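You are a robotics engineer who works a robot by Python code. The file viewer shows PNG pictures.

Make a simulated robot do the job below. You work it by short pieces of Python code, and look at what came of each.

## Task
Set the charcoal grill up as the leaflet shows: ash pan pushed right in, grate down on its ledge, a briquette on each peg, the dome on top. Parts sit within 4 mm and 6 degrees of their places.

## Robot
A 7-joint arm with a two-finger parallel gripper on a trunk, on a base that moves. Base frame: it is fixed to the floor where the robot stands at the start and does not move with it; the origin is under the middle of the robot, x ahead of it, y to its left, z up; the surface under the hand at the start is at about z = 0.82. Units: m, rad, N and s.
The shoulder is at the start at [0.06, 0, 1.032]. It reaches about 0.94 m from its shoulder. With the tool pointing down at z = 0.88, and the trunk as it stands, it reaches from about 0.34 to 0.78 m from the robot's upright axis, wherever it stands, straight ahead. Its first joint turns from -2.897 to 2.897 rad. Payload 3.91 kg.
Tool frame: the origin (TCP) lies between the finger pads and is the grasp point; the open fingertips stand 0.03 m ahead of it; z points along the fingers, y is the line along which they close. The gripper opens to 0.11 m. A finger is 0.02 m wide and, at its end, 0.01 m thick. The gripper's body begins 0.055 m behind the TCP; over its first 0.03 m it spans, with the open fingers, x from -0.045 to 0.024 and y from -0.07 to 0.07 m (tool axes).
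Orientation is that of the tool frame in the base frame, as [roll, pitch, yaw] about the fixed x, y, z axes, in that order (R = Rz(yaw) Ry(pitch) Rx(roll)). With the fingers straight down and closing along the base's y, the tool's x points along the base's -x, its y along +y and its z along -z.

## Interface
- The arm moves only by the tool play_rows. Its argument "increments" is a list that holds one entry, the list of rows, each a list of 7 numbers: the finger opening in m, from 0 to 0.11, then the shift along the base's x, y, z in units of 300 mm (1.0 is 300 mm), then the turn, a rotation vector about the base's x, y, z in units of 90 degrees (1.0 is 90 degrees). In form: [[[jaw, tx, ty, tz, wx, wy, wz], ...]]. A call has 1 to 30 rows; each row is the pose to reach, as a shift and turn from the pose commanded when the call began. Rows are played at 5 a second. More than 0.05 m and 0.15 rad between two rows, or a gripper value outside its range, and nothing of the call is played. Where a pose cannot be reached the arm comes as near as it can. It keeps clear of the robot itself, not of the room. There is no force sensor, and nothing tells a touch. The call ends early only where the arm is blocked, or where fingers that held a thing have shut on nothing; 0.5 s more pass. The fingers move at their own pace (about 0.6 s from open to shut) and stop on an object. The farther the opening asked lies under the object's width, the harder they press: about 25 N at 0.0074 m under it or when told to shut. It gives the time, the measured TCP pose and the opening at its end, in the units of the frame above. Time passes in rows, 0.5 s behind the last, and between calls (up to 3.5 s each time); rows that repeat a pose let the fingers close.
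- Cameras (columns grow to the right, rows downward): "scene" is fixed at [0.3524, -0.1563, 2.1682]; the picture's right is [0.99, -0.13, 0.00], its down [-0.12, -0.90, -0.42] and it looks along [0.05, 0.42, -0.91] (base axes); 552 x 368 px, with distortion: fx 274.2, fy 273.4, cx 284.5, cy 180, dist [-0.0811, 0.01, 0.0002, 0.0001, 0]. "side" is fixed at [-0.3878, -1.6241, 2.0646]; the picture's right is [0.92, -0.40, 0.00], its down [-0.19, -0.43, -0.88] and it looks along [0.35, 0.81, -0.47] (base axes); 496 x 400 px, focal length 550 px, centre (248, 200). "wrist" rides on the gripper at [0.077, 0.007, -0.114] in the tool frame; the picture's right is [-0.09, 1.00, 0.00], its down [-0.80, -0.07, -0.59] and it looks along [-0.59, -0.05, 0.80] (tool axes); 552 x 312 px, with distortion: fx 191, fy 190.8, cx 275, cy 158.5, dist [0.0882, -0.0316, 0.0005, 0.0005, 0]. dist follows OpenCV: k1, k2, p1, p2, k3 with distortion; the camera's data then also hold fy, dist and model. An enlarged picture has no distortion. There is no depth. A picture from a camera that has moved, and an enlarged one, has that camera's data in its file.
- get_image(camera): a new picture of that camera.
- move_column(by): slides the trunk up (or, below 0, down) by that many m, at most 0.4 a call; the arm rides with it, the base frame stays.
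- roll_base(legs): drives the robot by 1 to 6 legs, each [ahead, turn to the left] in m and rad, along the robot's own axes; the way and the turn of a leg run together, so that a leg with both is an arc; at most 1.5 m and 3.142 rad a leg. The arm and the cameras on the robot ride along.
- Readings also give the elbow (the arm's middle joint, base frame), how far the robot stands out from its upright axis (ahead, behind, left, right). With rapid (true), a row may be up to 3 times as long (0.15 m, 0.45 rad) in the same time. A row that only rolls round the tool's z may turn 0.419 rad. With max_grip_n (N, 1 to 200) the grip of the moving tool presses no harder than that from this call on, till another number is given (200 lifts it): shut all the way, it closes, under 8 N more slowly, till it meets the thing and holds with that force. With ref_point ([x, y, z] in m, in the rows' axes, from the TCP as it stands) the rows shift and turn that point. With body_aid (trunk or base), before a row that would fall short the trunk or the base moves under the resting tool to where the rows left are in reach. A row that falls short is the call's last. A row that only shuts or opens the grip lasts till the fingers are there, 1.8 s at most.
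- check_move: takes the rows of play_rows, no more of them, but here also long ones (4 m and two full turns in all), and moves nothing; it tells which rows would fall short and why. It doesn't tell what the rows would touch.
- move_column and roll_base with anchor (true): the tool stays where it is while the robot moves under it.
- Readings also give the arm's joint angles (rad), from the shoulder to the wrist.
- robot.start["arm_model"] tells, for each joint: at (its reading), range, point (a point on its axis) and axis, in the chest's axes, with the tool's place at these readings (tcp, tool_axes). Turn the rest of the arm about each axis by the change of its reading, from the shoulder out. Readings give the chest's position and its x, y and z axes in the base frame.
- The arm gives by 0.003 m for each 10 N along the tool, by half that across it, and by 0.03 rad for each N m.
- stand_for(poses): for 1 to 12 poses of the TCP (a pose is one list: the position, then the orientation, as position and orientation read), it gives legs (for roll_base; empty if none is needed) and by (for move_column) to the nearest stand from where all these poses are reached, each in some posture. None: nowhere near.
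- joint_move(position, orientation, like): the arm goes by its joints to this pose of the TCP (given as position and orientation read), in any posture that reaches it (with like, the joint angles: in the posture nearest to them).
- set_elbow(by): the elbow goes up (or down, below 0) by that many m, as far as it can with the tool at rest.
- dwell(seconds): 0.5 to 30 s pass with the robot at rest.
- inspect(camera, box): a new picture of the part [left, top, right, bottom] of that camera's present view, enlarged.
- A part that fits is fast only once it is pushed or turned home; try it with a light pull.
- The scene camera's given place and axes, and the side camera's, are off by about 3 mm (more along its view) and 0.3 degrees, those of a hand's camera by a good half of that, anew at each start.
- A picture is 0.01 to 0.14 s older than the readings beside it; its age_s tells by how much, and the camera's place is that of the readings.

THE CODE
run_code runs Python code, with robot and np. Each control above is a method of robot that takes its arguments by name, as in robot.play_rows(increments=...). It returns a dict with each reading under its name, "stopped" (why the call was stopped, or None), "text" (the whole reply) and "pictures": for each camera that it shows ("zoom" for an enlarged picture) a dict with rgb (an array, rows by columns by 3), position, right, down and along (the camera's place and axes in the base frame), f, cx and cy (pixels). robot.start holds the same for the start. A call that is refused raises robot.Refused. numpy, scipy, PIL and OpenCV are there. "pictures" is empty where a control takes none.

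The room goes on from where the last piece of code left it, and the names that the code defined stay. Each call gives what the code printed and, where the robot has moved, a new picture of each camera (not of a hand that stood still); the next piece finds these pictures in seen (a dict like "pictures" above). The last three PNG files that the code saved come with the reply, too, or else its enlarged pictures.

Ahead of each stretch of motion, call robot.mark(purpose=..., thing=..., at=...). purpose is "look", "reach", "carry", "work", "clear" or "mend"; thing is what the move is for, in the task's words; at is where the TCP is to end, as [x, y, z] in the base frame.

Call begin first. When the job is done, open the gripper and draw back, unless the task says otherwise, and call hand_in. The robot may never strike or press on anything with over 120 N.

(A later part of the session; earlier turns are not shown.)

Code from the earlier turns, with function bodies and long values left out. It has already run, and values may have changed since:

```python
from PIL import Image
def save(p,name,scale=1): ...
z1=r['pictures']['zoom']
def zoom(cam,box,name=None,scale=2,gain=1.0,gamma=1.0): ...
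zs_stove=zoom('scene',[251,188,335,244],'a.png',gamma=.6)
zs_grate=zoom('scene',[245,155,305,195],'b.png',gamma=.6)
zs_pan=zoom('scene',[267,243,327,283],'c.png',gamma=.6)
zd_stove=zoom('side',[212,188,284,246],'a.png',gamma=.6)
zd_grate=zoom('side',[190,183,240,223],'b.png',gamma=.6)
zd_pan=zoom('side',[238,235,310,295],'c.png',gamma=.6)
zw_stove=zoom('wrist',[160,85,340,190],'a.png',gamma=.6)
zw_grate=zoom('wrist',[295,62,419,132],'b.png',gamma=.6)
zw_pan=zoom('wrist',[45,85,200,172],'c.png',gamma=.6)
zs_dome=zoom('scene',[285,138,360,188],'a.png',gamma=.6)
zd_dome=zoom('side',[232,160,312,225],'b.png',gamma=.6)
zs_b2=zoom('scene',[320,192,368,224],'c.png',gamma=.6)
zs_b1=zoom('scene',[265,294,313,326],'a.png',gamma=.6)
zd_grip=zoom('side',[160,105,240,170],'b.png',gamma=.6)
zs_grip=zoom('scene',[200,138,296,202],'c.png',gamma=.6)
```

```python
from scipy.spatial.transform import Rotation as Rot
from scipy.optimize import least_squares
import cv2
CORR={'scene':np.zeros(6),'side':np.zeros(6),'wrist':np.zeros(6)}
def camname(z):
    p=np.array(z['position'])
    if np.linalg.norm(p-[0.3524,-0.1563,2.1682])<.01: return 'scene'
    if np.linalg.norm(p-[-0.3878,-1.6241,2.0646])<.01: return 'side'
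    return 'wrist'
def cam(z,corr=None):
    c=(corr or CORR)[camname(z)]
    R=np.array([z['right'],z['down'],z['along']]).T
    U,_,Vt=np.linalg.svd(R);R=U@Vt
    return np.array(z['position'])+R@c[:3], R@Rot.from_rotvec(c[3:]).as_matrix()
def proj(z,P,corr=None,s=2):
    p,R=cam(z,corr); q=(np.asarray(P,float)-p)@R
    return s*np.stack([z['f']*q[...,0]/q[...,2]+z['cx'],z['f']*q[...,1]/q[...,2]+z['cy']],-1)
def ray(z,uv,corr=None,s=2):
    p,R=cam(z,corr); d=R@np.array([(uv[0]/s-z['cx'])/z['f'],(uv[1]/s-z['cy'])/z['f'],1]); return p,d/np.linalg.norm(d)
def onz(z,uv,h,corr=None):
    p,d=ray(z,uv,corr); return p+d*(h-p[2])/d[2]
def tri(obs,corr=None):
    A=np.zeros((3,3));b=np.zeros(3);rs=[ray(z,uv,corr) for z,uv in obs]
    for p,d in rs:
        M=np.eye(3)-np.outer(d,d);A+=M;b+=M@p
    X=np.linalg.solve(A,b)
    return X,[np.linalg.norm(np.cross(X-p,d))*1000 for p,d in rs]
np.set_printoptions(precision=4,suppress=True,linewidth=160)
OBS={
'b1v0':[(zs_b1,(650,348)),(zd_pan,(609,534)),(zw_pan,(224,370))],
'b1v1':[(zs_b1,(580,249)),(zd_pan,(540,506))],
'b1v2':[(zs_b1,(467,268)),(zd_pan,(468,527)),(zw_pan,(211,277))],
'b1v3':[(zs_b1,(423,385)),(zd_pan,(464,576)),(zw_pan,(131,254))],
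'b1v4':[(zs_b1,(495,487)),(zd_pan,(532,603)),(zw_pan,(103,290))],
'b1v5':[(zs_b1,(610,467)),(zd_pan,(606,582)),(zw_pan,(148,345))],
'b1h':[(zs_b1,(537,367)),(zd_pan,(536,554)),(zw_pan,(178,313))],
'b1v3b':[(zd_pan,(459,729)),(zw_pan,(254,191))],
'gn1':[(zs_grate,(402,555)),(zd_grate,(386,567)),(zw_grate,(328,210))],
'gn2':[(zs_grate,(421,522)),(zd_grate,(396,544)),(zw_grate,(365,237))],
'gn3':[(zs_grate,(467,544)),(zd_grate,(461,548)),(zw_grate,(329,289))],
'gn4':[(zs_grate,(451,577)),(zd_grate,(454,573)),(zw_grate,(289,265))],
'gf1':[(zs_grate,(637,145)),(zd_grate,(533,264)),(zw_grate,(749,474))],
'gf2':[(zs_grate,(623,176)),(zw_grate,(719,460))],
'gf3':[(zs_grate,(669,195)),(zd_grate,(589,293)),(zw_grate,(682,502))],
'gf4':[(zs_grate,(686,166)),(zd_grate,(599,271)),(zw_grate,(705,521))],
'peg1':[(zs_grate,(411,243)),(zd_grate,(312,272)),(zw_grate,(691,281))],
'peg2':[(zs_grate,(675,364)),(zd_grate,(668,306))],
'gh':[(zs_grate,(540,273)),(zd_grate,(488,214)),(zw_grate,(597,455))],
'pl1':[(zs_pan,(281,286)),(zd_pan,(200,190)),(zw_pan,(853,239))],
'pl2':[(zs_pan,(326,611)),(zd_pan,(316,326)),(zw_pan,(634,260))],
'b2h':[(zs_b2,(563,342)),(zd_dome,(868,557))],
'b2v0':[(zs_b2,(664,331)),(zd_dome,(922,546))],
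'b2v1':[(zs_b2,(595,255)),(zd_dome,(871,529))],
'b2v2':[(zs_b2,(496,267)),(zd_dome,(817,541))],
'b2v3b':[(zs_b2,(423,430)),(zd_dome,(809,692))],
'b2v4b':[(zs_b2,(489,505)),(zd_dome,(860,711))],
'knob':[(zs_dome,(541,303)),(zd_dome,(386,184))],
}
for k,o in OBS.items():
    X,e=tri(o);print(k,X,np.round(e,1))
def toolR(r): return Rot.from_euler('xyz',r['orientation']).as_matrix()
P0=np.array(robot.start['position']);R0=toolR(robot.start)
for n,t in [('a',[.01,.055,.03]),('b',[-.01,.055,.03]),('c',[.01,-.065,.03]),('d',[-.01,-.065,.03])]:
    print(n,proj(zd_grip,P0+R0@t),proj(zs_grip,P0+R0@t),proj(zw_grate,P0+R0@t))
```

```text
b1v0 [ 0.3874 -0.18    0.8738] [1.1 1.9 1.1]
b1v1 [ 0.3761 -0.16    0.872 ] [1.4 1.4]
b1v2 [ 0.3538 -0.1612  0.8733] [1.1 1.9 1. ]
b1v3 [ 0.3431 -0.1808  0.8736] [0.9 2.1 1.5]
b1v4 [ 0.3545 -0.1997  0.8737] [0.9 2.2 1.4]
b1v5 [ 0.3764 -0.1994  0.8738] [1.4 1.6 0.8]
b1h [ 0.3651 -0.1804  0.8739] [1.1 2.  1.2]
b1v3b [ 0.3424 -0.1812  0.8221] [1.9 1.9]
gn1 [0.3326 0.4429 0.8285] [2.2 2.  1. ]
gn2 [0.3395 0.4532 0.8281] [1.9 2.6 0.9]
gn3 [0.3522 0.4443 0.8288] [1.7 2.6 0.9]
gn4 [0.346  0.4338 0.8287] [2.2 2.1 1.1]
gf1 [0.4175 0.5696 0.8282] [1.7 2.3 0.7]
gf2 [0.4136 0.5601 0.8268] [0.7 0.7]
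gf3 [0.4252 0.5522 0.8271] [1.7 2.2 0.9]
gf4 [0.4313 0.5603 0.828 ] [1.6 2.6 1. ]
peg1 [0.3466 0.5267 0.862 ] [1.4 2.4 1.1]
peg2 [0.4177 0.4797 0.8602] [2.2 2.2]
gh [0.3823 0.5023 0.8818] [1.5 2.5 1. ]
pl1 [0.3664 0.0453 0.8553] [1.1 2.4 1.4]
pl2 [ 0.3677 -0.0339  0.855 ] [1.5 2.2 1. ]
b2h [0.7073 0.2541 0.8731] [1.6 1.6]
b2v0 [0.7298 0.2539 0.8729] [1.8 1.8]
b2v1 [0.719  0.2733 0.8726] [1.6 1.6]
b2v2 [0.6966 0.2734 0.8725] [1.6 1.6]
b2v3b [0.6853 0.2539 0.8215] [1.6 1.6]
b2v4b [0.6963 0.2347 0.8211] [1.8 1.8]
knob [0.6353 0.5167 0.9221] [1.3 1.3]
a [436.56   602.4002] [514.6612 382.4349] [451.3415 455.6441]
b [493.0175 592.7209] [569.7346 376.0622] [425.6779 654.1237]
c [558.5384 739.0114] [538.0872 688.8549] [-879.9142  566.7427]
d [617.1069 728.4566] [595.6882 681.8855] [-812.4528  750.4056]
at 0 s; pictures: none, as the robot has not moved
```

```python
KNOWN=[(zd_grip,(433,600.5),P0+R0@[.01,.055,.03]),(zd_grip,(490,591.5),P0+R0@[-.01,.055,.03]),(zd_grip,(554,737.5),P0+R0@[.01,-.065,.03]),(zd_grip,(614,727),P0+R0@[-.01,-.065,.03]),
(zs_grip,(547,689.5),P0+R0@[.01,-.065,.03]),(zs_grip,(605,682.5),P0+R0@[-.01,-.065,.03])]
LEVEL=[['b1v0','b1v1','b1v2','b1v3','b1v4','b1v5','b1h','b2h','b2v0','b2v1','b2v2'],['b1v3b','b2v3b','b2v4b']]
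def BA(verbose=True):
    global PTS
    keys=list(OBS); X0=np.array([tri(OBS[k])[0] for k in keys])
    names=['scene','side','wrist']
    sig=np.array([[.003,.003,.005,.004,.004,.004],[.003,.003,.005,.004,.004,.004],[.0017,.0017,.003,.0025,.0025,.0025]])
    def res(x):
        corr={n:x[6*i:6*i+6] for i,n in enumerate(names)}
        X=x[18:].reshape(-1,3); r=[x[:18]/sig.ravel()]
        for k,P in zip(keys,X):
            for z,uv in OBS[k]: r.append((proj(z,P,corr)-uv)/1.5)
        for z,uv,P in KNOWN: r.append((proj(z,P,corr)-uv)/2)
        for L in LEVEL:
            h=np.array([X[keys.index(k),2] for k in L]); r.append((h-h.mean())/.0001)
        return np.concatenate(r)
    s=least_squares(res,np.r_[np.concatenate([CORR[n] for n in names]),X0.ravel()],loss='soft_l1',x_scale=.001)
    for i,n in enumerate(names): CORR[n]=s.x[6*i:6*i+6]
    PTS=dict(zip(keys,s.x[18:].reshape(-1,3)))
    cov=np.linalg.inv(s.jac.T@s.jac); sd=np.sqrt(np.diag(cov))
    print(CORR, sd[:21])
    if verbose:
        for k in keys: print(k,PTS[k],[round(float(np.linalg.norm(proj(z,PTS[k])-uv)),1) for z,uv in OBS[k]])
BA()
zw_f1=zoom('wrist',[135,115,255,183],'a.png',gamma=.6)
zw_f2=zoom('wrist',[305,105,425,173],'b.png',gamma=.6)
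for z,sg in [(zw_f1,-1),(zw_f2,1)]:
    print([proj(z,P0+R0@t) for t in ([.01,sg*.055,.03],[-.01,sg*.055,.03],[.01,sg*.065,.03])])
```

```text
{'scene': array([-0.0015, -0.0011, -0.0017, -0.0008, -0.0011, -0.0009]), 'side': array([0.0007, 0.0015, 0.0017, 0.0005, 0.0001, 0.    ]), 'wrist': array([ 0.001 , -0.0013,  0.0003,  0.0021, -0.0014,  0.0004])} [0.0023 0.0023 0.0025 0.0021 0.0019 0.0018 0.0026 0.0021 0.0048 0.0009 0.0012 0.002  0.0013 0.0014 0.0009 0.0028 0.0018 0.0014 0.0011 0.0013 0.0014]
b1v0 [ 0.3861 -0.1802  0.8729] [0.6, 0.7, 1.0]
b1v1 [ 0.3749 -0.1611  0.8729] [0.2, 0.4]
b1v2 [ 0.3526 -0.1616  0.8729] [0.2, 0.7, 1.6]
b1v3 [ 0.3417 -0.1811  0.8729] [1.2, 1.3, 1.3]
b1v4 [ 0.3531 -0.2002  0.8729] [1.0, 0.7, 1.4]
b1v5 [ 0.3754 -0.1998  0.873 ] [0.9, 0.8, 3.3]
b1h [ 0.3638 -0.1807  0.873 ] [0.3, 0.5, 1.0]
b1v3b [ 0.3416 -0.1813  0.8213] [0.8, 0.8]
gn1 [0.3313 0.4425 0.8292] [1.2, 0.8, 6.1]
gn2 [0.3379 0.4528 0.8286] [0.8, 0.7, 0.4]
gn3 [0.3506 0.444  0.8291] [0.6, 0.8, 0.6]
gn4 [0.3446 0.4333 0.8293] [2.3, 0.5, 5.2]
gf1 [0.4158 0.569  0.8287] [0.7, 0.7, 0.7]
gf2 [0.4102 0.559  0.8292] [1.6, 1.2]
gf3 [0.4235 0.5517 0.8275] [1.7, 1.0, 1.8]
gf4 [0.4295 0.5597 0.8285] [0.5, 0.5, 0.8]
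peg1 [0.3449 0.5257 0.8628] [2.5, 0.5, 1.1]
peg2 [0.4162 0.4785 0.8614] [0.7, 0.6]
gh [0.3806 0.5018 0.8821] [1.0, 0.6, 1.1]
pl1 [0.3651 0.0453 0.8545] [0.8, 0.3, 1.4]
pl2 [ 0.3665 -0.0338  0.8543] [5.4, 1.6, 2.4]
b2h [0.7063 0.254  0.8729] [0.1, 0.4]
b2v0 [0.7288 0.2537 0.8729] [0.4, 0.8]
b2v1 [0.7178 0.273  0.8729] [0.2, 0.5]
b2v2 [0.6954 0.273  0.8729] [0.2, 0.7]
b2v3b [0.6842 0.2537 0.8213] [0.2, 0.8]
b2v4b [0.6952 0.2343 0.8213] [0.4, 0.7]
knob [0.6339 0.5163 0.9224] [1.4, 1.9]
[array([643.4626, 110.7496]), array([705.7834, 298.4583]), array([534.2693, 119.8916])]
[array([367.4219,  96.8231]), array([342.0905, 299.3409]), array([486.2225,  86.8767])]
at 0 s; pictures: a.png, b.png
```

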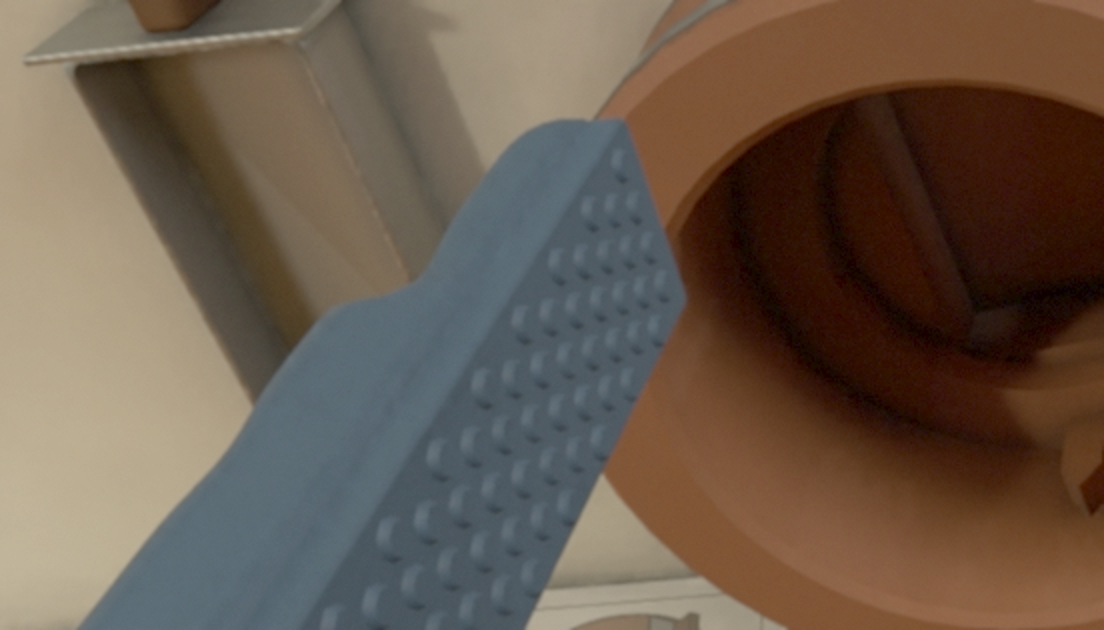

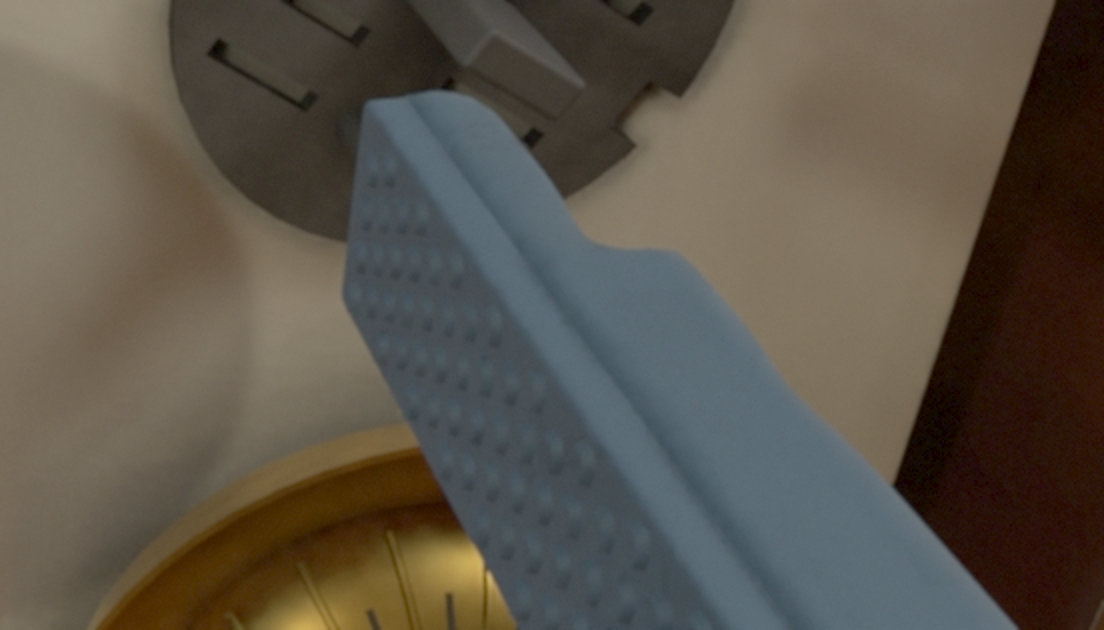

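```python
KN2=[(zw_f1,(626,117),P0+R0@[.01,-.055,.03]),(zw_f1,(689,300),P0+R0@[-.01,-.055,.03]),(zw_f2,(364,99),P0+R0@[.01,.055,.03]),(zw_f2,(341,298),P0+R0@[-.01,.055,.03])]
def BA(verbose=True):
    global PTS
    keys=list(OBS); X0=np.array([tri(OBS[k])[0] for k in keys])
    names=['scene','side','wrist']
    sig=np.array([[.003,.003,.005,.004,.004,.004],[.003,.003,.005,.004,.004,.004],[.0017,.0017,.003,.0025,.0025,.0025]])
    def res(x):
        corr={n:x[6*i:6*i+6] for i,n in enumerate(names)}
        X=x[18:].reshape(-1,3); r=[x[:18]/sig.ravel()]
        for k,P in zip(keys,X):
            for z,uv in OBS[k]: r.append((proj(z,P,corr)-uv)/1.5)
        for z,uv,P in KNOWN: r.append((proj(z,P,corr)-uv)/2.5)
        for z,uv,P in KN2: r.append((proj(z,P,corr)-uv)/5)
        for L in LEVEL:
            h=np.array([X[keys.index(k),2] for k in L]); r.append((h-h.mean())/.0001)
        return np.concatenate(r)
    s=least_squares(res,np.r_[np.concatenate([CORR[n] for n in names]),X0.ravel()],loss='soft_l1',x_scale=.001)
    for i,n in enumerate(names): CORR[n]=s.x[6*i:6*i+6]
    PTS=dict(zip(keys,s.x[18:].reshape(-1,3)))
    cov=np.linalg.inv(s.jac.T@s.jac); sd=np.sqrt(np.diag(cov))
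    print(CORR, sd[:21])
    if verbose:
        for k in keys: print(k,PTS[k],[round(float(np.linalg.norm(proj(z,PTS[k])-uv)),1) for z,uv in OBS[k]])
    print([np.round(proj(z,P)-uv,1) for z,uv,P in KNOWN+KN2])
BA()
def circ(c,r,h,n=360):
    t=np.linspace(0,2*np.pi,n);return np.c_[c[0]+r*np.cos(t),c[1]+r*np.sin(t),np.full(n,h)]
def fitcirc(obs,x0):
    def res(x): return np.array([np.linalg.norm(onz(z,uv,x[3])[:2]-x[:2])-x[2] for z,L in obs for uv in L])*1000
    s=least_squares(res,x0);return s.x,np.round(s.fun,1)
# inner edge of flat top (outer edge of inner chamfer)
print(fitcirc([(zs_stove,[(295,330),(522,116),(749,330),(522,546)]),(zd_stove,[(227,225),(490,99),(756,225),(490,355)]),(zw_stove,[(480,230),(723,420),(540,588)])],[.45,.25,.07,.95]))
```

```text
{'scene': array([-0.0018, -0.0006,  0.0001, -0.0003, -0.0009, -0.001 ]), 'side': array([0.0007, 0.0014, 0.0029, 0.0004, 0.    , 0.0006]), 'wrist': array([ 0.002 , -0.0016,  0.0015,  0.0023, -0.002 ,  0.0005])} [0.0024 0.0021 0.0024 0.0017 0.0019 0.0017 0.0026 0.0021 0.005  0.0009 0.0012 0.0019 0.0005 0.0005 0.0006 0.0019 0.0019 0.0014 0.001  0.0013 0.0013]
b1v0 [ 0.3862 -0.1793  0.8722] [0.5, 0.7, 0.9]
b1v1 [ 0.3751 -0.1602  0.8722] [0.2, 0.4]
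b1v2 [ 0.3527 -0.1607  0.8722] [0.3, 0.6, 1.7]
b1v3 [ 0.3418 -0.1801  0.8722] [1.1, 1.2, 1.2]
b1v4 [ 0.3533 -0.1992  0.8722] [1.0, 0.8, 1.4]
b1v5 [ 0.3755 -0.1988  0.8722] [0.9, 0.8, 3.3]
b1h [ 0.364  -0.1798  0.8722] [0.3, 0.5, 0.9]
b1v3b [ 0.3418 -0.1803  0.8206] [0.9, 0.9]
gn1 [0.3314 0.4429 0.8288] [1.3, 0.6, 5.8]
gn2 [0.338  0.4532 0.8282] [0.9, 1.0, 0.4]
gn3 [0.3508 0.4444 0.8288] [0.8, 1.0, 0.7]
gn4 [0.3447 0.4338 0.8289] [2.2, 0.4, 4.9]
gf1 [0.4158 0.5691 0.8284] [0.5, 0.5, 0.5]
gf2 [0.4103 0.5593 0.8288] [1.3, 1.0]
gf3 [0.4235 0.5519 0.8272] [1.5, 0.9, 1.5]
gf4 [0.4296 0.5599 0.8281] [0.7, 0.5, 0.8]
peg1 [0.345  0.5259 0.8625] [2.5, 0.5, 1.2]
peg2 [0.4162 0.4788 0.861 ] [0.8, 0.6]
gh [0.3807 0.5021 0.8818] [0.9, 0.6, 1.0]
pl1 [0.3652 0.0461 0.8538] [1.0, 0.3, 1.5]
pl2 [ 0.3666 -0.0329  0.8536] [5.9, 1.6, 2.4]
b2h [0.7063 0.2547 0.8722] [0.2, 0.6]
b2v0 [0.7288 0.2543 0.8722] [0.2, 0.4]
b2v1 [0.7178 0.2736 0.8722] [0.4, 0.7]
b2v2 [0.6954 0.2736 0.8722] [0.3, 0.7]
b2v3b [0.6842 0.2544 0.8206] [0.3, 0.8]
b2v4b [0.6952 0.235  0.8206] [0.3, 0.5]
knob [0.6339 0.5167 0.9219] [1.6, 2.2]
[array([-0.1,  0.2]), array([-0.5, -0.5]), array([ 1. , -0.3]), array([-0.3, -0.4]), array([-1.1, -0.4]), array([-1.5, -0.3]), array([ 2.7, -4.4]), array([3.6, 1.5]), array([-2. , -1.3]), array([-4. ,  3.7])]
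(array([0.4298, 0.2335, 0.0806, 0.9502]), array([ 0.5,  0.1, -0.3, -1.7,  0.2,  0.2,  0.1,  1. , -0. , -1.1,  0.9]))
at 0 s; pictures: none, as the robot has not moved
```

```python
from scipy.ndimage import map_coordinates, gaussian_filter
def overlay(z,curves,name,gamma=.6,scale=2,col=(0,255,0)):
    a=((z['rgb']/255.)**gamma*255).astype(np.uint8)
    a=cv2.resize(a,None,fx=scale,fy=scale,interpolation=cv2.INTER_CUBIC)
    for C in curves:
        uv=proj(z,np.atleast_2d(C),s=scale)-.5
        if len(uv)==1: cv2.circle(a,tuple((uv[0]*16).astype(int)),48,(255,0,0),1,cv2.LINE_AA,4)
        else: cv2.polylines(a,[(uv*16).astype(np.int32)],False,col,1,cv2.LINE_AA,4)
    if name: Image.fromarray(a).save(name)
    return a
def snap(z,C,w=3,minmag=3):
    uv=proj(z,C,s=1); t=np.gradient(uv,axis=0); t/=np.linalg.norm(t,axis=1)[:,None]; n=np.c_[-t[:,1],t[:,0]]
    im=gaussian_filter((z['rgb']/255.)**.6*255,(.6,.6,0)); H,W=im.shape[:2]; ss=np.arange(-w-1,w+1.01,.1); out=[]
    for p,nn,tt in zip(uv,n,t):
        if not(w+3<p[0]<W-w-3 and w+3<p[1]<H-w-3): out.append([np.nan]*2);continue
        g=0
        prof=0
        for o in (-1.5,0,1.5):
            q=p+ss[:,None]*nn+o*tt-.5
            prof=prof+np.stack([map_coordinates(im[...,c],[q[:,1],q[:,0]],order=1) for c in range(3)],1)/3
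        g=np.linalg.norm(gaussian_filter(prof,(5,0),order=(1,0),mode='nearest'),axis=1)*10
        i=np.argmax(g)
        out.append((p+ss[i]*nn)*2 if g[i]>minmag and abs(ss[i])<w else [np.nan]*2)
    return np.array(out)
def good(a): return a[~np.isnan(a[:,0])]
def arc(c,r,h,a0,a1,n=40):
    t=np.radians(np.linspace(a0,a1,n));return np.c_[c[0]+r*np.cos(t),c[1]+r*np.sin(t),np.full(n,h)]
ZT=0.8205
print(fitcirc([(zs_stove,[(520,699),(400,674),(650,670)]),(zd_stove,[(490,758),(280,718),(700,722),(820,620)]),(zw_stove,[(520,38),(680,95)])],[.43,.23,.1,.82]))
for n,uv in [('slotRb',(280,695)),('slotRt',(280,611)),('slotLb',(164,592)),('slotLt',(161,509))]:
    p,d=ray(zd_stove,uv)
    for rr in (.104,.105,.106):
        a=d[:2]@d[:2];o=p[:2]-[.4298,.2335];b=2*o@d[:2];c=o@o-rr**2;t=(-b-np.sqrt(b*b-4*a*c))/2/a;X=p+t*d
        print(n,rr,X,np.degrees(np.arctan2(X[1]-.2335,X[0]-.4298)))
print(tri([(zd_stove,(164,592)),(zw_stove,(549,44))]),tri([(zd_stove,(161,509)),(zw_stove,(543,69))]))
print(tri([(zd_stove,(280,695)),(zs_stove,(290,576))]),tri([(zd_stove,(280,611)),(zs_stove,(289,560))]))
C=[.4298,.2335]
cur=[circ(C,.0806,.9502),circ(C,.105,ZT),circ(C,.105,.945)]
overlay(zs_stove,cur,'a.png');overlay(zd_stove,cur,'b.png');overlay(zw_stove,cur,'c.png')
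```

```text
(array([0.4302, 0.232 , 0.1038, 0.8236]), array([-0.9,  0. ,  0.5, -0.4,  0.2,  0.3,  0.1,  0.7, -0.6]))
slotRb 0.104 [0.338  0.1846 0.8315] -151.92971360632788
slotRb 0.105 [0.3375 0.1834 0.8323] -151.4719528633818
slotRb 0.106 [0.3371 0.1822 0.8332] -151.02575398945967
slotRt 0.104 [0.3383 0.1841 0.8616] -151.6278091043698
slotRt 0.105 [0.3378 0.1829 0.8624] -151.1750882209517
slotRt 0.106 [0.3373 0.1817 0.8632] -150.73373916759354
slotLb 0.104 [0.328  0.2549 0.8311] 168.13730034869914
slotLb 0.105 [0.3261 0.2497 0.8345] 171.1082789031349
slotLb 0.106 [0.3245 0.2456 0.8372] 173.44071760863605
slotLt 0.104 [0.3284 0.2568 0.86  ] 167.06452445932638
slotLt 0.105 [0.3263 0.2511 0.8636] 170.332546888667
slotLt 0.106 [0.3246 0.2468 0.8664] 172.80407713575644
(array([0.3271, 0.2533, 0.8322]), [np.float64(0.2886358932130585), np.float64(0.2886358932131839)]) (array([0.3272, 0.254 , 0.8617]), [np.float64(0.18843391941517557), np.float64(0.18843391941508844)])
(array([0.3373, 0.1849, 0.8316]), [np.float64(0.799301562006835), np.float64(0.799301562006731)]) (array([0.3376, 0.1833, 0.8623]), [np.float64(0.387782616676046), np.float64(0.38778261667603453)])
at 0 s; pictures: a.png, b.png, c.png
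```

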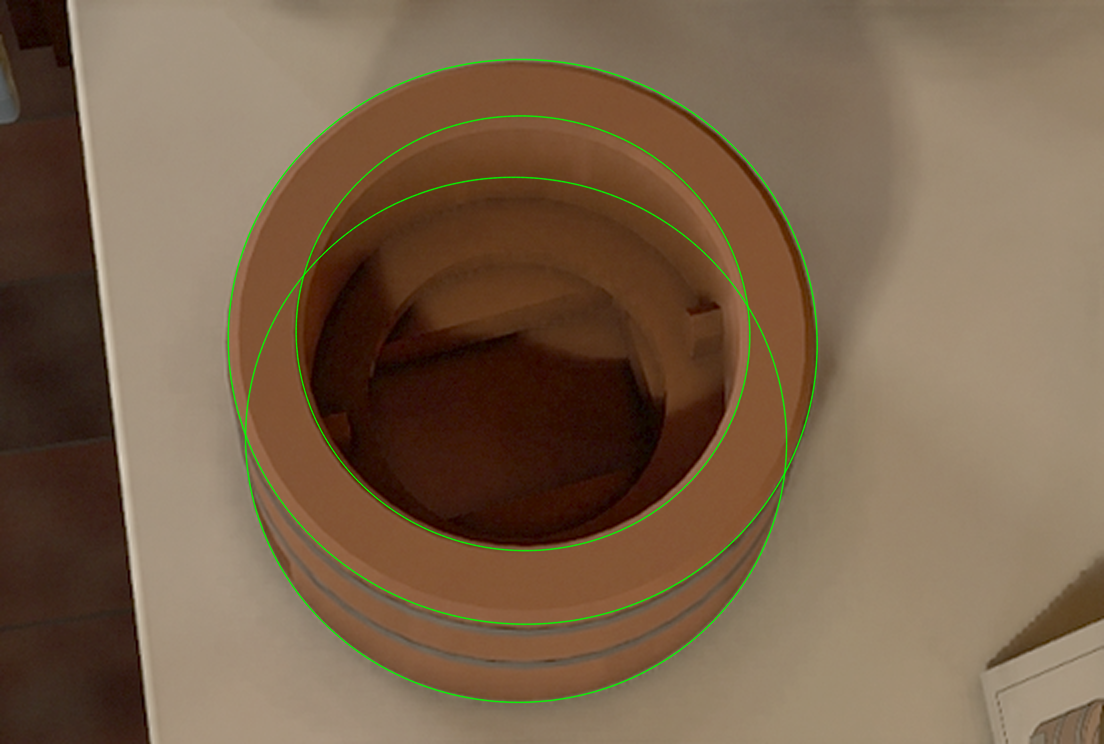

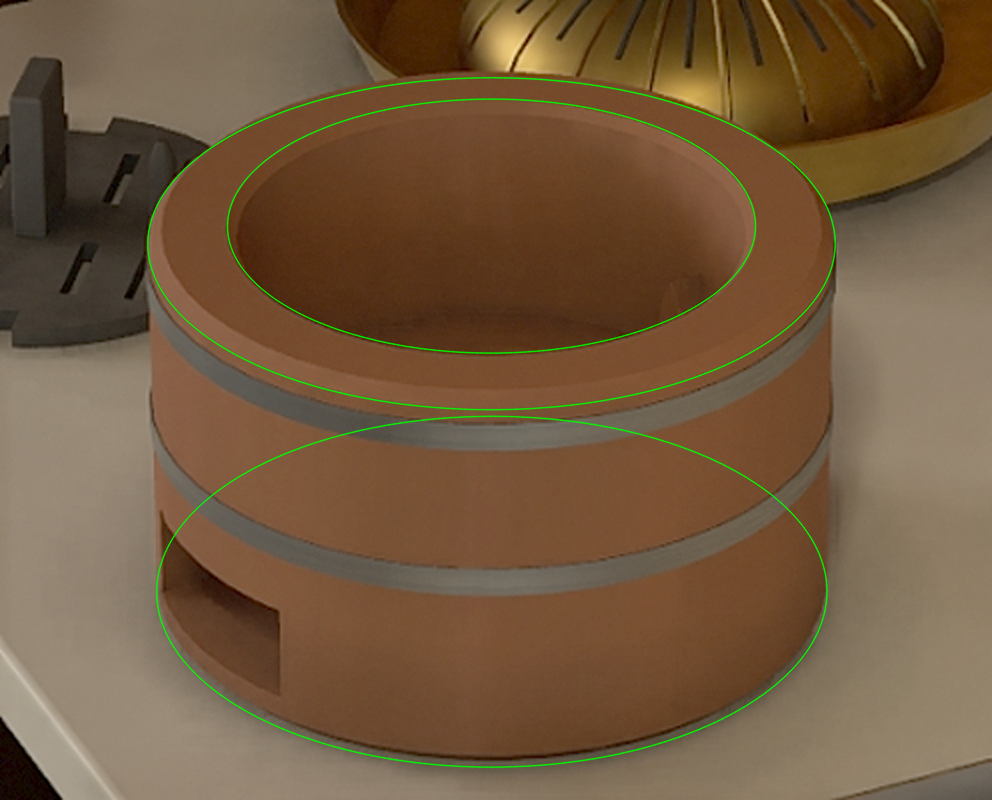

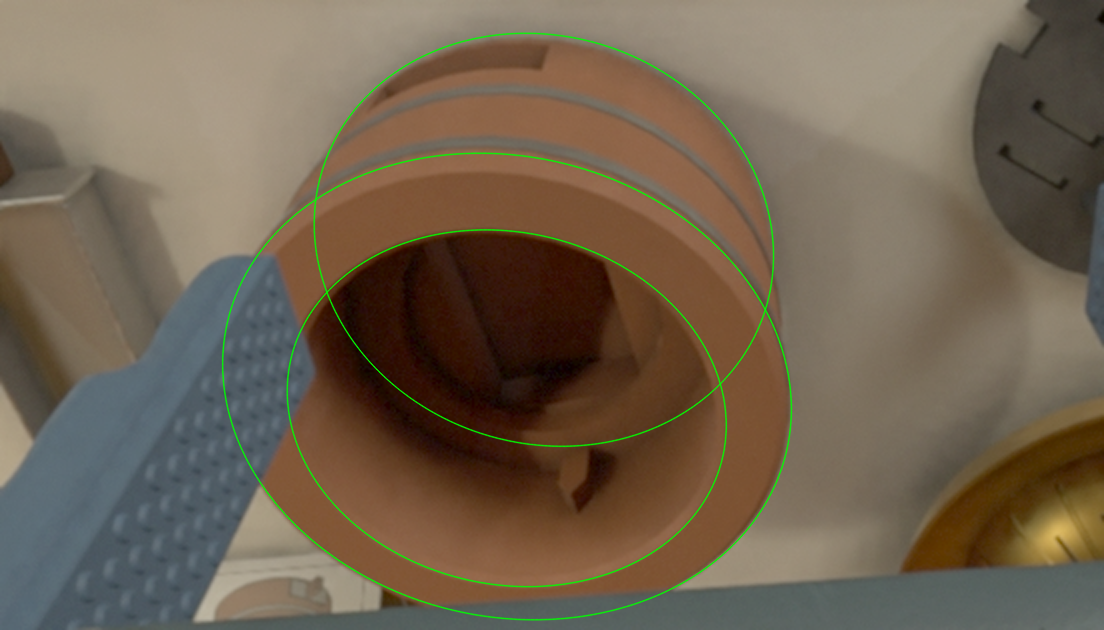

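```python
def rect(z,c,h,ang,half=(.12,.09),mmpx=.2,gamma=.5,name=None,grid=.01,gain=1):
    ca,sa=np.cos(ang),np.sin(ang)
    us=np.arange(-half[0],half[0],mmpx/1000)+mmpx/2000;vs=-(np.arange(-half[1],half[1],mmpx/1000)+mmpx/2000)
    U,V=np.meshgrid(us,vs);P=np.stack([c[0]+ca*U-sa*V,c[1]+sa*U+ca*V,np.full_like(U,h)],-1)
    uv=proj(z,P,s=1)-.5
    a=(np.clip(z['rgb']/255.*gain,0,1)**gamma*255).astype(np.uint8)
    o=cv2.remap(a,uv[...,0].astype(np.float32),uv[...,1].astype(np.float32),cv2.INTER_CUBIC)
    H,W=o.shape[:2]; o[H//2,::4]=(0,255,0); o[::4,W//2]=(0,255,0)
    if name: Image.fromarray(o).save(name)
    return o
print('ledge outer',fitcirc([(zs_stove,[(520,197),(400,232),(640,234),(318,350)]),(zd_stove,[(490,312),(400,319),(590,322)]),(zw_stove,[(345,315),(400,412),(520,468),(690,400)])],[.43,.23,.077,.88]))
print('ledge inner',fitcirc([(zs_stove,[(520,253),(369,385),(666,395),(420,288),(620,290)]),(zw_stove,[(403,300),(440,375),(520,410),(665,310)])],[.43,.23,.055,.88]))
print('keytip',tri([(zs_stove,(720,308)),(zd_stove,(699,273)),(zw_stove,(578,512))]))
print('keytip in',tri([(zs_stove,(690,316)),(zd_stove,(672,282)),(zw_stove,(572,493))]))
zs_pan2=zoom('scene',[272,248,322,281],None)
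zd_pan2=zoom('side',[244,235,298,275],'a.png',gamma=.6)
rect(zs_stove,[.4298,.2332],.90,np.radians(8.5),name='b.png',gain=1.6)
rect(zs_pan2,[.42,.007],.848,0,half=(.11,.06),name='c.png',gain=1.2)
```

```text
ledge outer (array([0.4297, 0.233 , 0.0773, 0.8757]), array([-0.3, -0.2,  0.4, -0.3, -0.4,  0.8, -0.3,  0.6, -0.6,  0.1,  0.1]))
ledge inner (array([0.4293, 0.2342, 0.0567, 0.8629]), array([ 1. , -0.7, -0.2,  0.2,  1.8,  0.7,  0.8, -2.1, -1.4]))
keytip (array([0.5054, 0.2445, 0.9098]), [np.float64(0.08025084744347377), np.float64(0.05851294802205867), np.float64(0.05261647399708796)])
keytip in (array([0.4948, 0.2431, 0.9095]), [np.float64(0.7435054552781094), np.float64(0.7302474742239484), np.float64(0.30922034115595853)])
at 0 s; pictures: a.png, b.png, c.png
```

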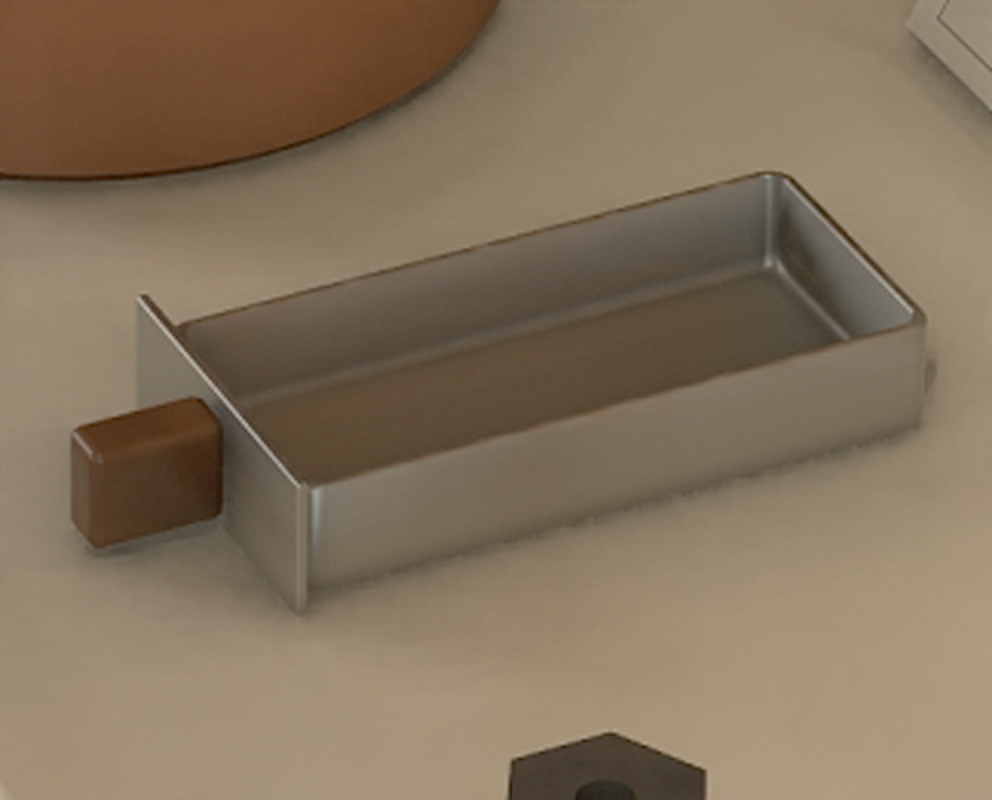

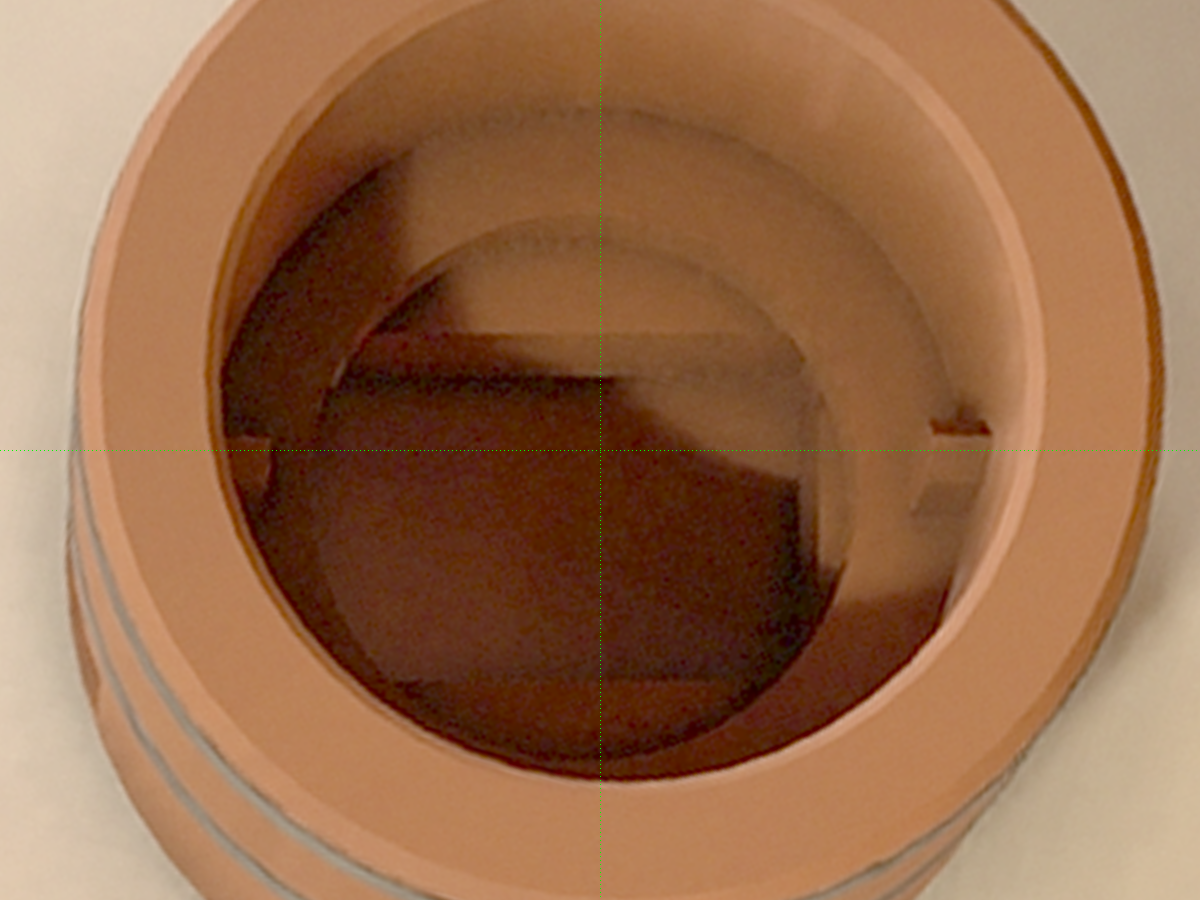

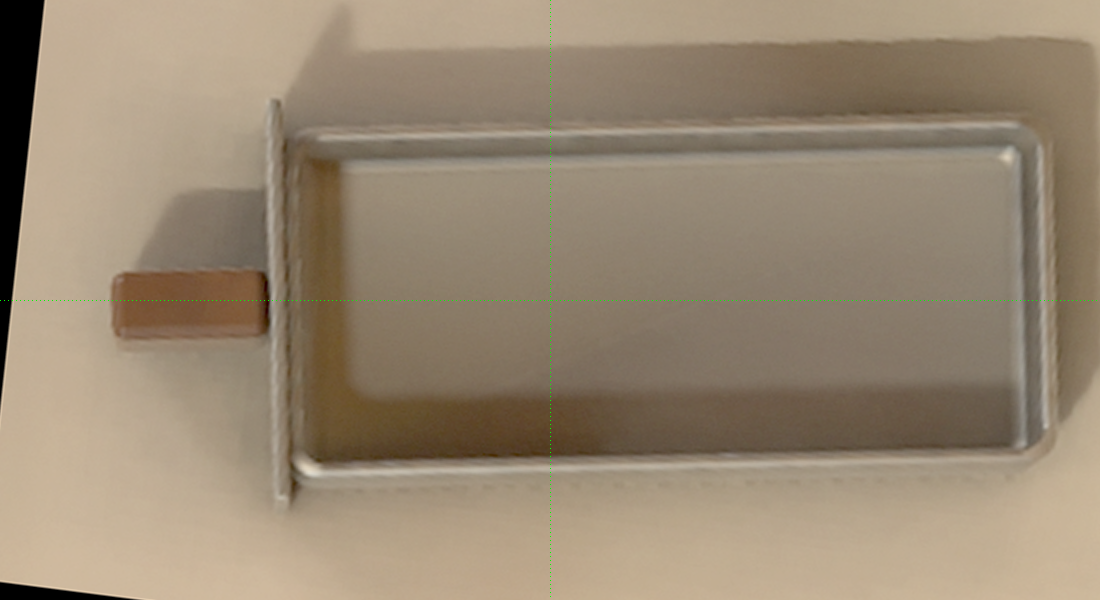

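```python
SC=np.array([.4298,.2332]);SA=np.radians(8.5);SU=np.array([np.cos(SA),np.sin(SA),0]);SV=np.array([-np.sin(SA),np.cos(SA),0])
RD=np.diag([-1.,1,-1])
def Rt(yaw,tilt=0): return (Rot.from_euler('z',yaw,degrees=True)*Rot.from_euler('y',-tilt,degrees=True)).as_matrix()@RD
def pose(p,R): return list(map(float,p))+list(map(float,Rot.from_matrix(R).as_euler('xyz')))
S3=np.r_[SC,0]
print(Rt(0,30)[:,2])
for tl in (25,30,40):
    ps=[pose([.338,.006,.856],Rt(1,tl)),pose(S3-.295*SU+[0,0,.87],Rt(8.5,tl)),pose(S3-.133*SU+[0,0,.87],Rt(8.5,tl))]
    print(tl,robot.stand_for(poses=ps)['text'])
rest=[pose([.381,.502,.875],Rt(56)),pose([.364,-.18,.875],Rt(0)),pose([.706,.255,.875],Rt(0)),pose([.43,.233,.93],Rt(8.5)),pose([.43,.233,1.08],Rt(8.5))]
print(robot.stand_for(poses=rest)['text'])
print(robot.stand_for(poses=rest+[pose([.634,.517,.925],Rt(40))])['text'])
print(robot.stand_for(poses=rest+[pose([.634,.517,.925],Rt(40,20))])['text'])
zs_room=zoom('scene',[0,100,300,368],'a.png',gamma=.5)
zd_room=zoom('side',[0,150,310,400],'b.png',gamma=.5)
zs_rob=zoom('scene',[110,210,290,345],'c.png',gamma=.5)
```

```text
[ 0.5    0.    -0.866]
25 legs: []
by: -0.2
30 legs: []
by: -0.3
40 legs: []
by: -0.3
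legs: [[0.0, 0.785], [0.1061, 0.0], [0.0, -0.785]]
by: 0.0
legs: [[0.0, 1.25], [0.2372, 0.0], [0.0, -1.25]]
by: 0.0
legs: [[0.0, 1.107], [0.1677, 0.0], [0.0, -1.107]]
by: 0.0
at 0 s; pictures: scene, wrist, side, a.png, b.png, c.png
```

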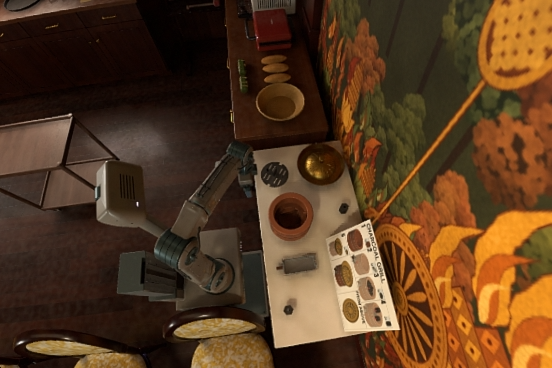

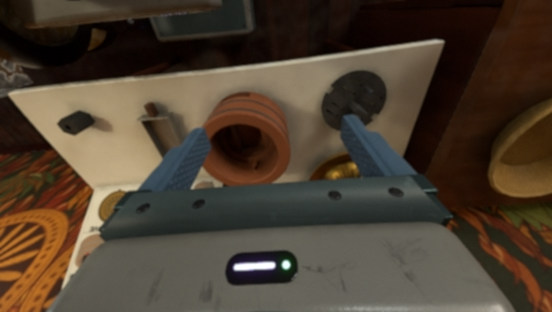

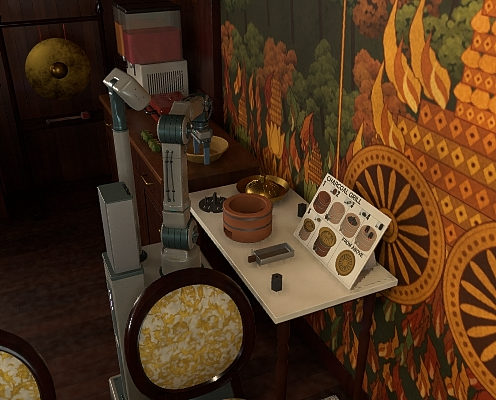

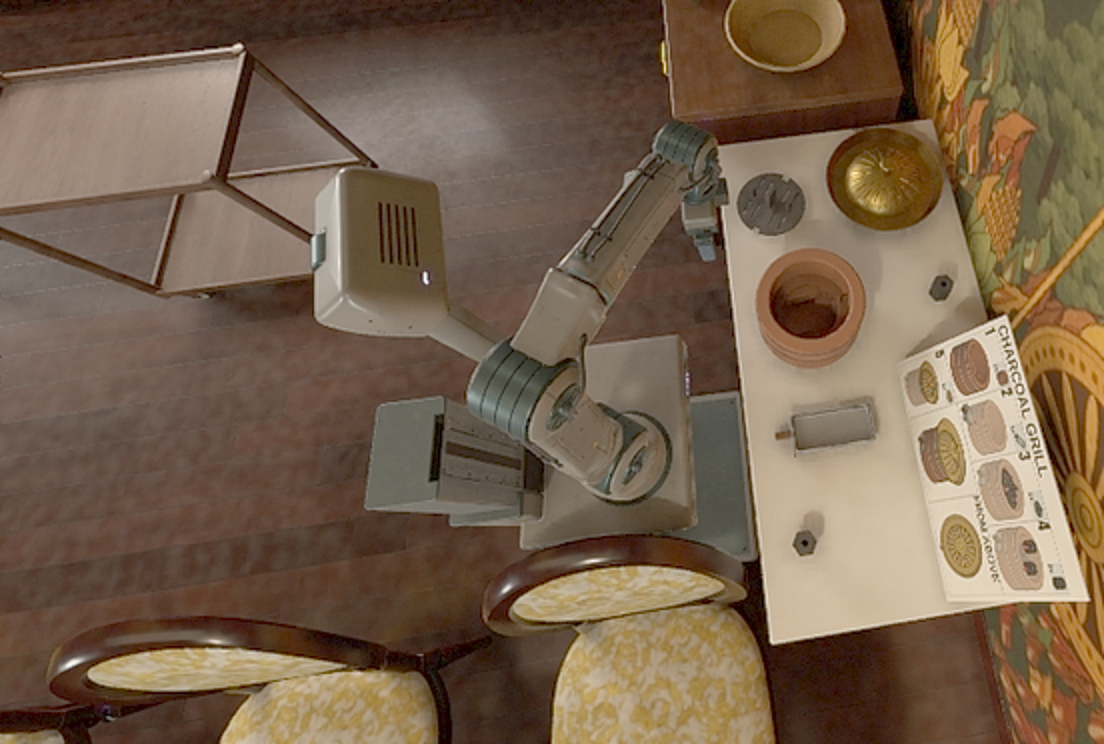

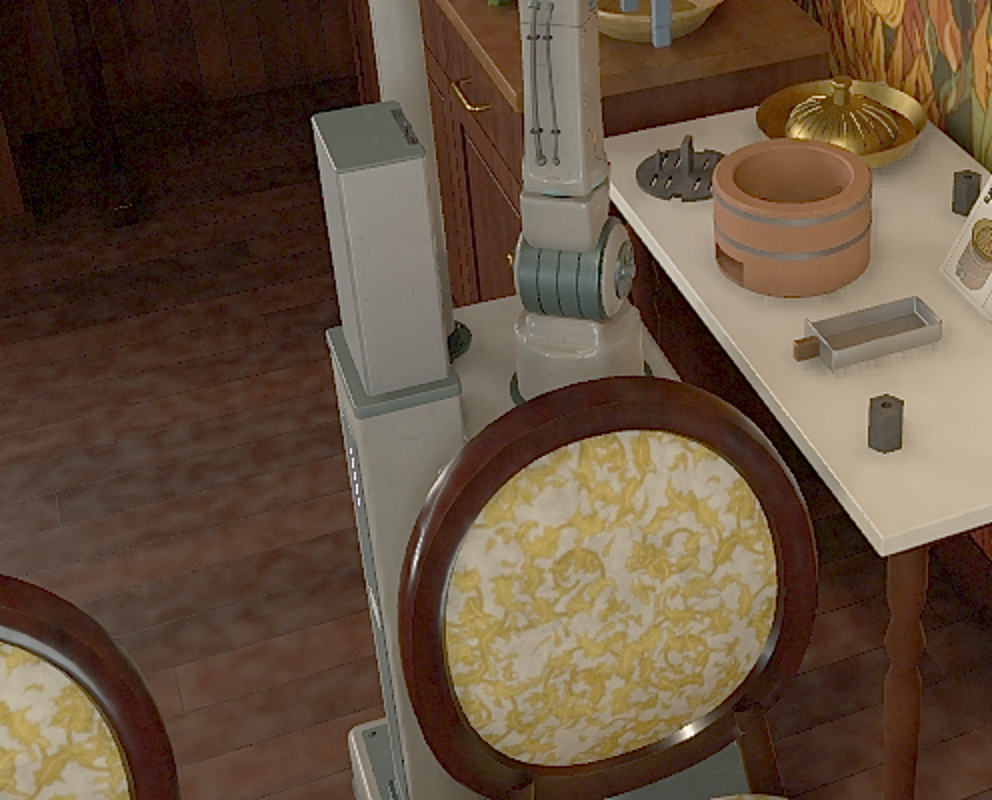

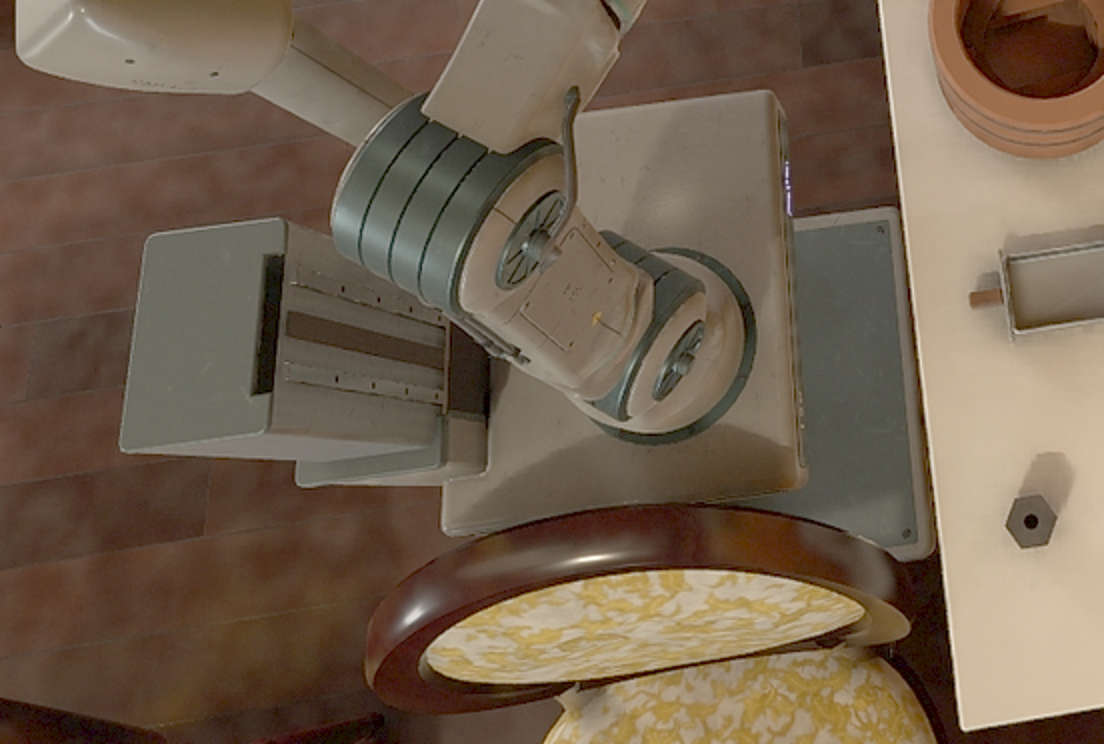

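```python
print('cart',onz(zs_room,(205,297),0.02),onz(zs_room,(375,165),.15),onz(zs_room,(212,178),.8),onz(zs_room,(240,48),.8))
for h in (1.0,1.1,1.2,1.25,1.3): print(h,'chair top',onz(zs_room,(615,540),h),onz(zd_room,(625,385),h),'2nd',onz(zs_room,(190,620),h))
print('chair leg',onz(zs_room,(490,640),0),onz(zs_room,(180,697),0))
print('table',[onz(zs_room,u,.82) for u in [(770,643),(718,147),(933,120)]])
print('platform',[onz(zs_rob,u,.85) for u in [(775,92),(805,488),(443,535)]], tri([(zs_rob,(120,450)),(zd_room,(338,172))]))
print('base',[onz(zs_rob,u,.25) for u in [(898,208),(935,557)]])
print('leaflet',tri([(zs_room,(1006,314)),(z1,(193*2,25*2))]),tri([(zs_room,(1089,601)),(z1,(391*2,168*2))]),tri([(zs_room,(897,360)),(z1,(89*2,213*2))]))
AM=robot.start['arm_model'];AQ=np.array(AM['at']);AP=np.array(AM['point']);AX=np.array(AM['axis']);AX/=np.linalg.norm(AX,axis=1)[:,None];LIM=np.array(AM['range'])
def fk(q,chest):
    R=np.eye(3);t=np.zeros(3);pts=[]
    for i in range(7):
        pts.append(R@AP[i]+t+chest)
        Ri=Rot.from_rotvec(AX[i]*(q[i]-AQ[i])).as_matrix();t=t+R@(AP[i]-Ri@AP[i]);R=R@Ri
    return R@AM['tcp']+t+chest,R@np.array(AM['tool_axes']).T,np.array(pts)
def ik(p,R,chest,q0):
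    def res(q):
        a,b,_=fk(q,chest);return np.r_[(a-p)*1,Rot.from_matrix(b@R.T).as_rotvec()*.3,(q-q0)*.002]
    s=least_squares(res,np.clip(q0,LIM[:,0]+.021,LIM[:,1]-.021),bounds=(LIM[:,0]+.02,LIM[:,1]-.02));return s.x,np.linalg.norm(s.fun[:6])
for bx,cz in [(0,.8),(0,.73),(-.1,.8),(-.15,1.03),(-.2,1.03),(-.25,1.03),(-.3,1.03)]:
    q=AQ.copy();print(bx,cz)
    for p,R in [([.338,.006,.856],Rt(1,30)),(S3-.295*SU+[0,0,.87],Rt(8.5,30)),(S3-.133*SU+[0,0,.87],Rt(8.5,30))]:
        q,e=ik(np.array(p),R,np.array([bx,0,cz]),q);print('   ',np.round(q,2),round(e,4))
```

```text
cart [-1.5145  0.7923  0.02  ] [-0.9357  1.1524  0.15  ] [-0.8897  0.7439  0.8   ] [-0.9068  1.1232  0.8   ]
1.0 chair top [ 0.0686 -0.135   1.    ] [ 0.0528 -0.195   1.    ] 2nd [-0.5652 -0.1629  1.    ]
1.1 chair top [ 0.0927 -0.1368  1.1   ] [ 0.0114 -0.3295  1.1   ] 2nd [-0.4868 -0.1622  1.1   ]
1.2 chair top [ 0.1169 -0.1385  1.2   ] [-0.0299 -0.4639  1.2   ] 2nd [-0.4085 -0.1616  1.2   ]
1.25 chair top [ 0.1289 -0.1394  1.25  ] [-0.0506 -0.5311  1.25  ] 2nd [-0.3693 -0.1613  1.25  ]
1.3 chair top [ 0.141  -0.1403  1.3   ] [-0.0713 -0.5983  1.3   ] 2nd [-0.3301 -0.161   1.3   ]
chair leg [-0.5181 -0.3235  0.    ] [-1.3317 -0.3504  0.    ]
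table [array([ 0.2854, -0.3252,  0.82  ]), array([0.2752, 0.6658, 0.82  ]), array([0.7861, 0.6749, 0.82  ])]
platform [array([0.1691, 0.2206, 0.85  ]), array([ 0.1751, -0.1297,  0.85  ]), array([-0.1319, -0.1269,  0.85  ])] (array([-0.1871, -0.0632,  1.2376]), [np.float64(1.2220063118578048), np.float64(1.2220063118578632)])
base [array([0.2426, 0.2104, 0.25  ]), array([ 0.2484, -0.2151,  0.25  ])]
leaflet (array([0.7403, 0.1228, 1.0829]), [np.float64(0.37197039025864587), np.float64(0.37197039025862455)]) (array([ 0.7483, -0.2989,  1.0844]), [np.float64(0.03995747379551415), np.float64(0.03995747379525322)]) (array([0.5932, 0.1238, 0.8225]), [np.float64(0.7688153436041716), np.float64(0.7688153436041633)])
0 0.8
    [-0.7  -0.6  -0.42  2.53 -0.57  0.72  0.62] 0.0
    [-0.83 -0.67  0.51  2.5  -0.19  1.03  1.21] 0.0
    [-0.65 -0.35  0.24  2.37 -0.4   0.75  0.99] 0.0
0 0.73
    [-0.76 -0.66 -0.39  2.36 -0.51  0.96  0.58] 0.0
    [-0.82 -0.7   0.44  2.32 -0.18  1.21  1.09] 0.0
    [-0.69 -0.39  0.19  2.2  -0.33  0.95  0.88] 0.0
-0.1 0.8
    [-0.71 -0.27 -0.58  2.32 -0.37  0.55  0.35] 0.0
    [-0.76 -0.51  0.26  2.47 -0.35  0.85  1.05] 0.0
    [-0.62 -0.14  0.07  2.21 -0.42  0.66  0.82] 0.0
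-0.15 1.03
    [-0.3   0.45 -0.32  2.43 -0.46 -0.28  0.51] 0.0001
    [-0.99  0.3  -0.04  2.55 -1.47  0.37  2.24] 0.0596
    [-0.58  0.42  0.03  2.36 -2.03  0.26  2.44] 0.0001
-0.2 1.03
    [-0.19  0.5  -0.2   2.28 -0.51 -0.18  0.55] 0.0
    [-1.54  0.44 -0.83  2.55 -0.04 -0.08  0.72] 0.0327
    [-0.92  0.53 -0.45  2.23 -0.21 -0.05  0.65] 0.0
-0.25 1.03
    [-0.07  0.57 -0.07  2.11 -0.53 -0.07  0.54] 0.0
    [-1.26  0.41 -0.66  2.55  0.08 -0.19  0.47] 0.0011
    [-0.75  0.57 -0.33  2.08 -0.    0.02  0.37] 0.0
-0.3 1.03
    [ 0.02  0.65  0.04  1.94 -0.48  0.04  0.46] 0.0
    [-1.04  0.44 -0.54  2.43  0.   -0.15  0.45] 0.0001
    [-0.63  0.64 -0.26  1.92 -0.02  0.09  0.33] 0.0
at 0 s; pictures: none, as the robot has not moved
```

```python
LA=np.array([0.7403,0.1228,1.0829]);LB=np.array([0.7483,-0.2989,1.0844]);LC=np.array([0.5932,0.1238,0.8225])
e1=(LB-LA)/np.linalg.norm(LB-LA);e2=LC-LA;e2-=e1*(e2@e1);e2/=np.linalg.norm(e2)
def leaf(camn,u0,u1,v0,v1,name,mm=.14):
    cs=np.array([LA+e1*u+e2*v for u in (u0,u1) for v in (v0,v1)])
    uv=proj(robot.start['pictures'][camn],cs,s=1);box=[int(uv[:,0].min()-3),int(uv[:,1].min()-3),int(uv[:,0].max()+2),int(uv[:,1].max()+2)]
    acc=0
    for i in range(3):
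        z=zoom(camn,box)
        U,V=np.meshgrid(np.arange(u0,u1,mm/1000),np.arange(v0,v1,mm/1000));P=LA+U[...,None]*e1+V[...,None]*e2
        q=proj(z,P,s=1)-.5;a=((z['rgb']/255.)**.6*255).astype(np.float32)
        acc=acc+cv2.remap(a,q[...,0].astype(np.float32),q[...,1].astype(np.float32),cv2.INTER_CUBIC)/3
    Image.fromarray(np.clip(acc*1.3,0,255).astype(np.uint8)).save(name)
leaf('side',.30,.42,.04,.17,'a.png');leaf('side',.20,.32,.04,.17,'b.png');leaf('side',.01,.26,.165,.30,'c.png',.22)
```

```text
at 0 s; pictures: a.png, b.png, c.png
```

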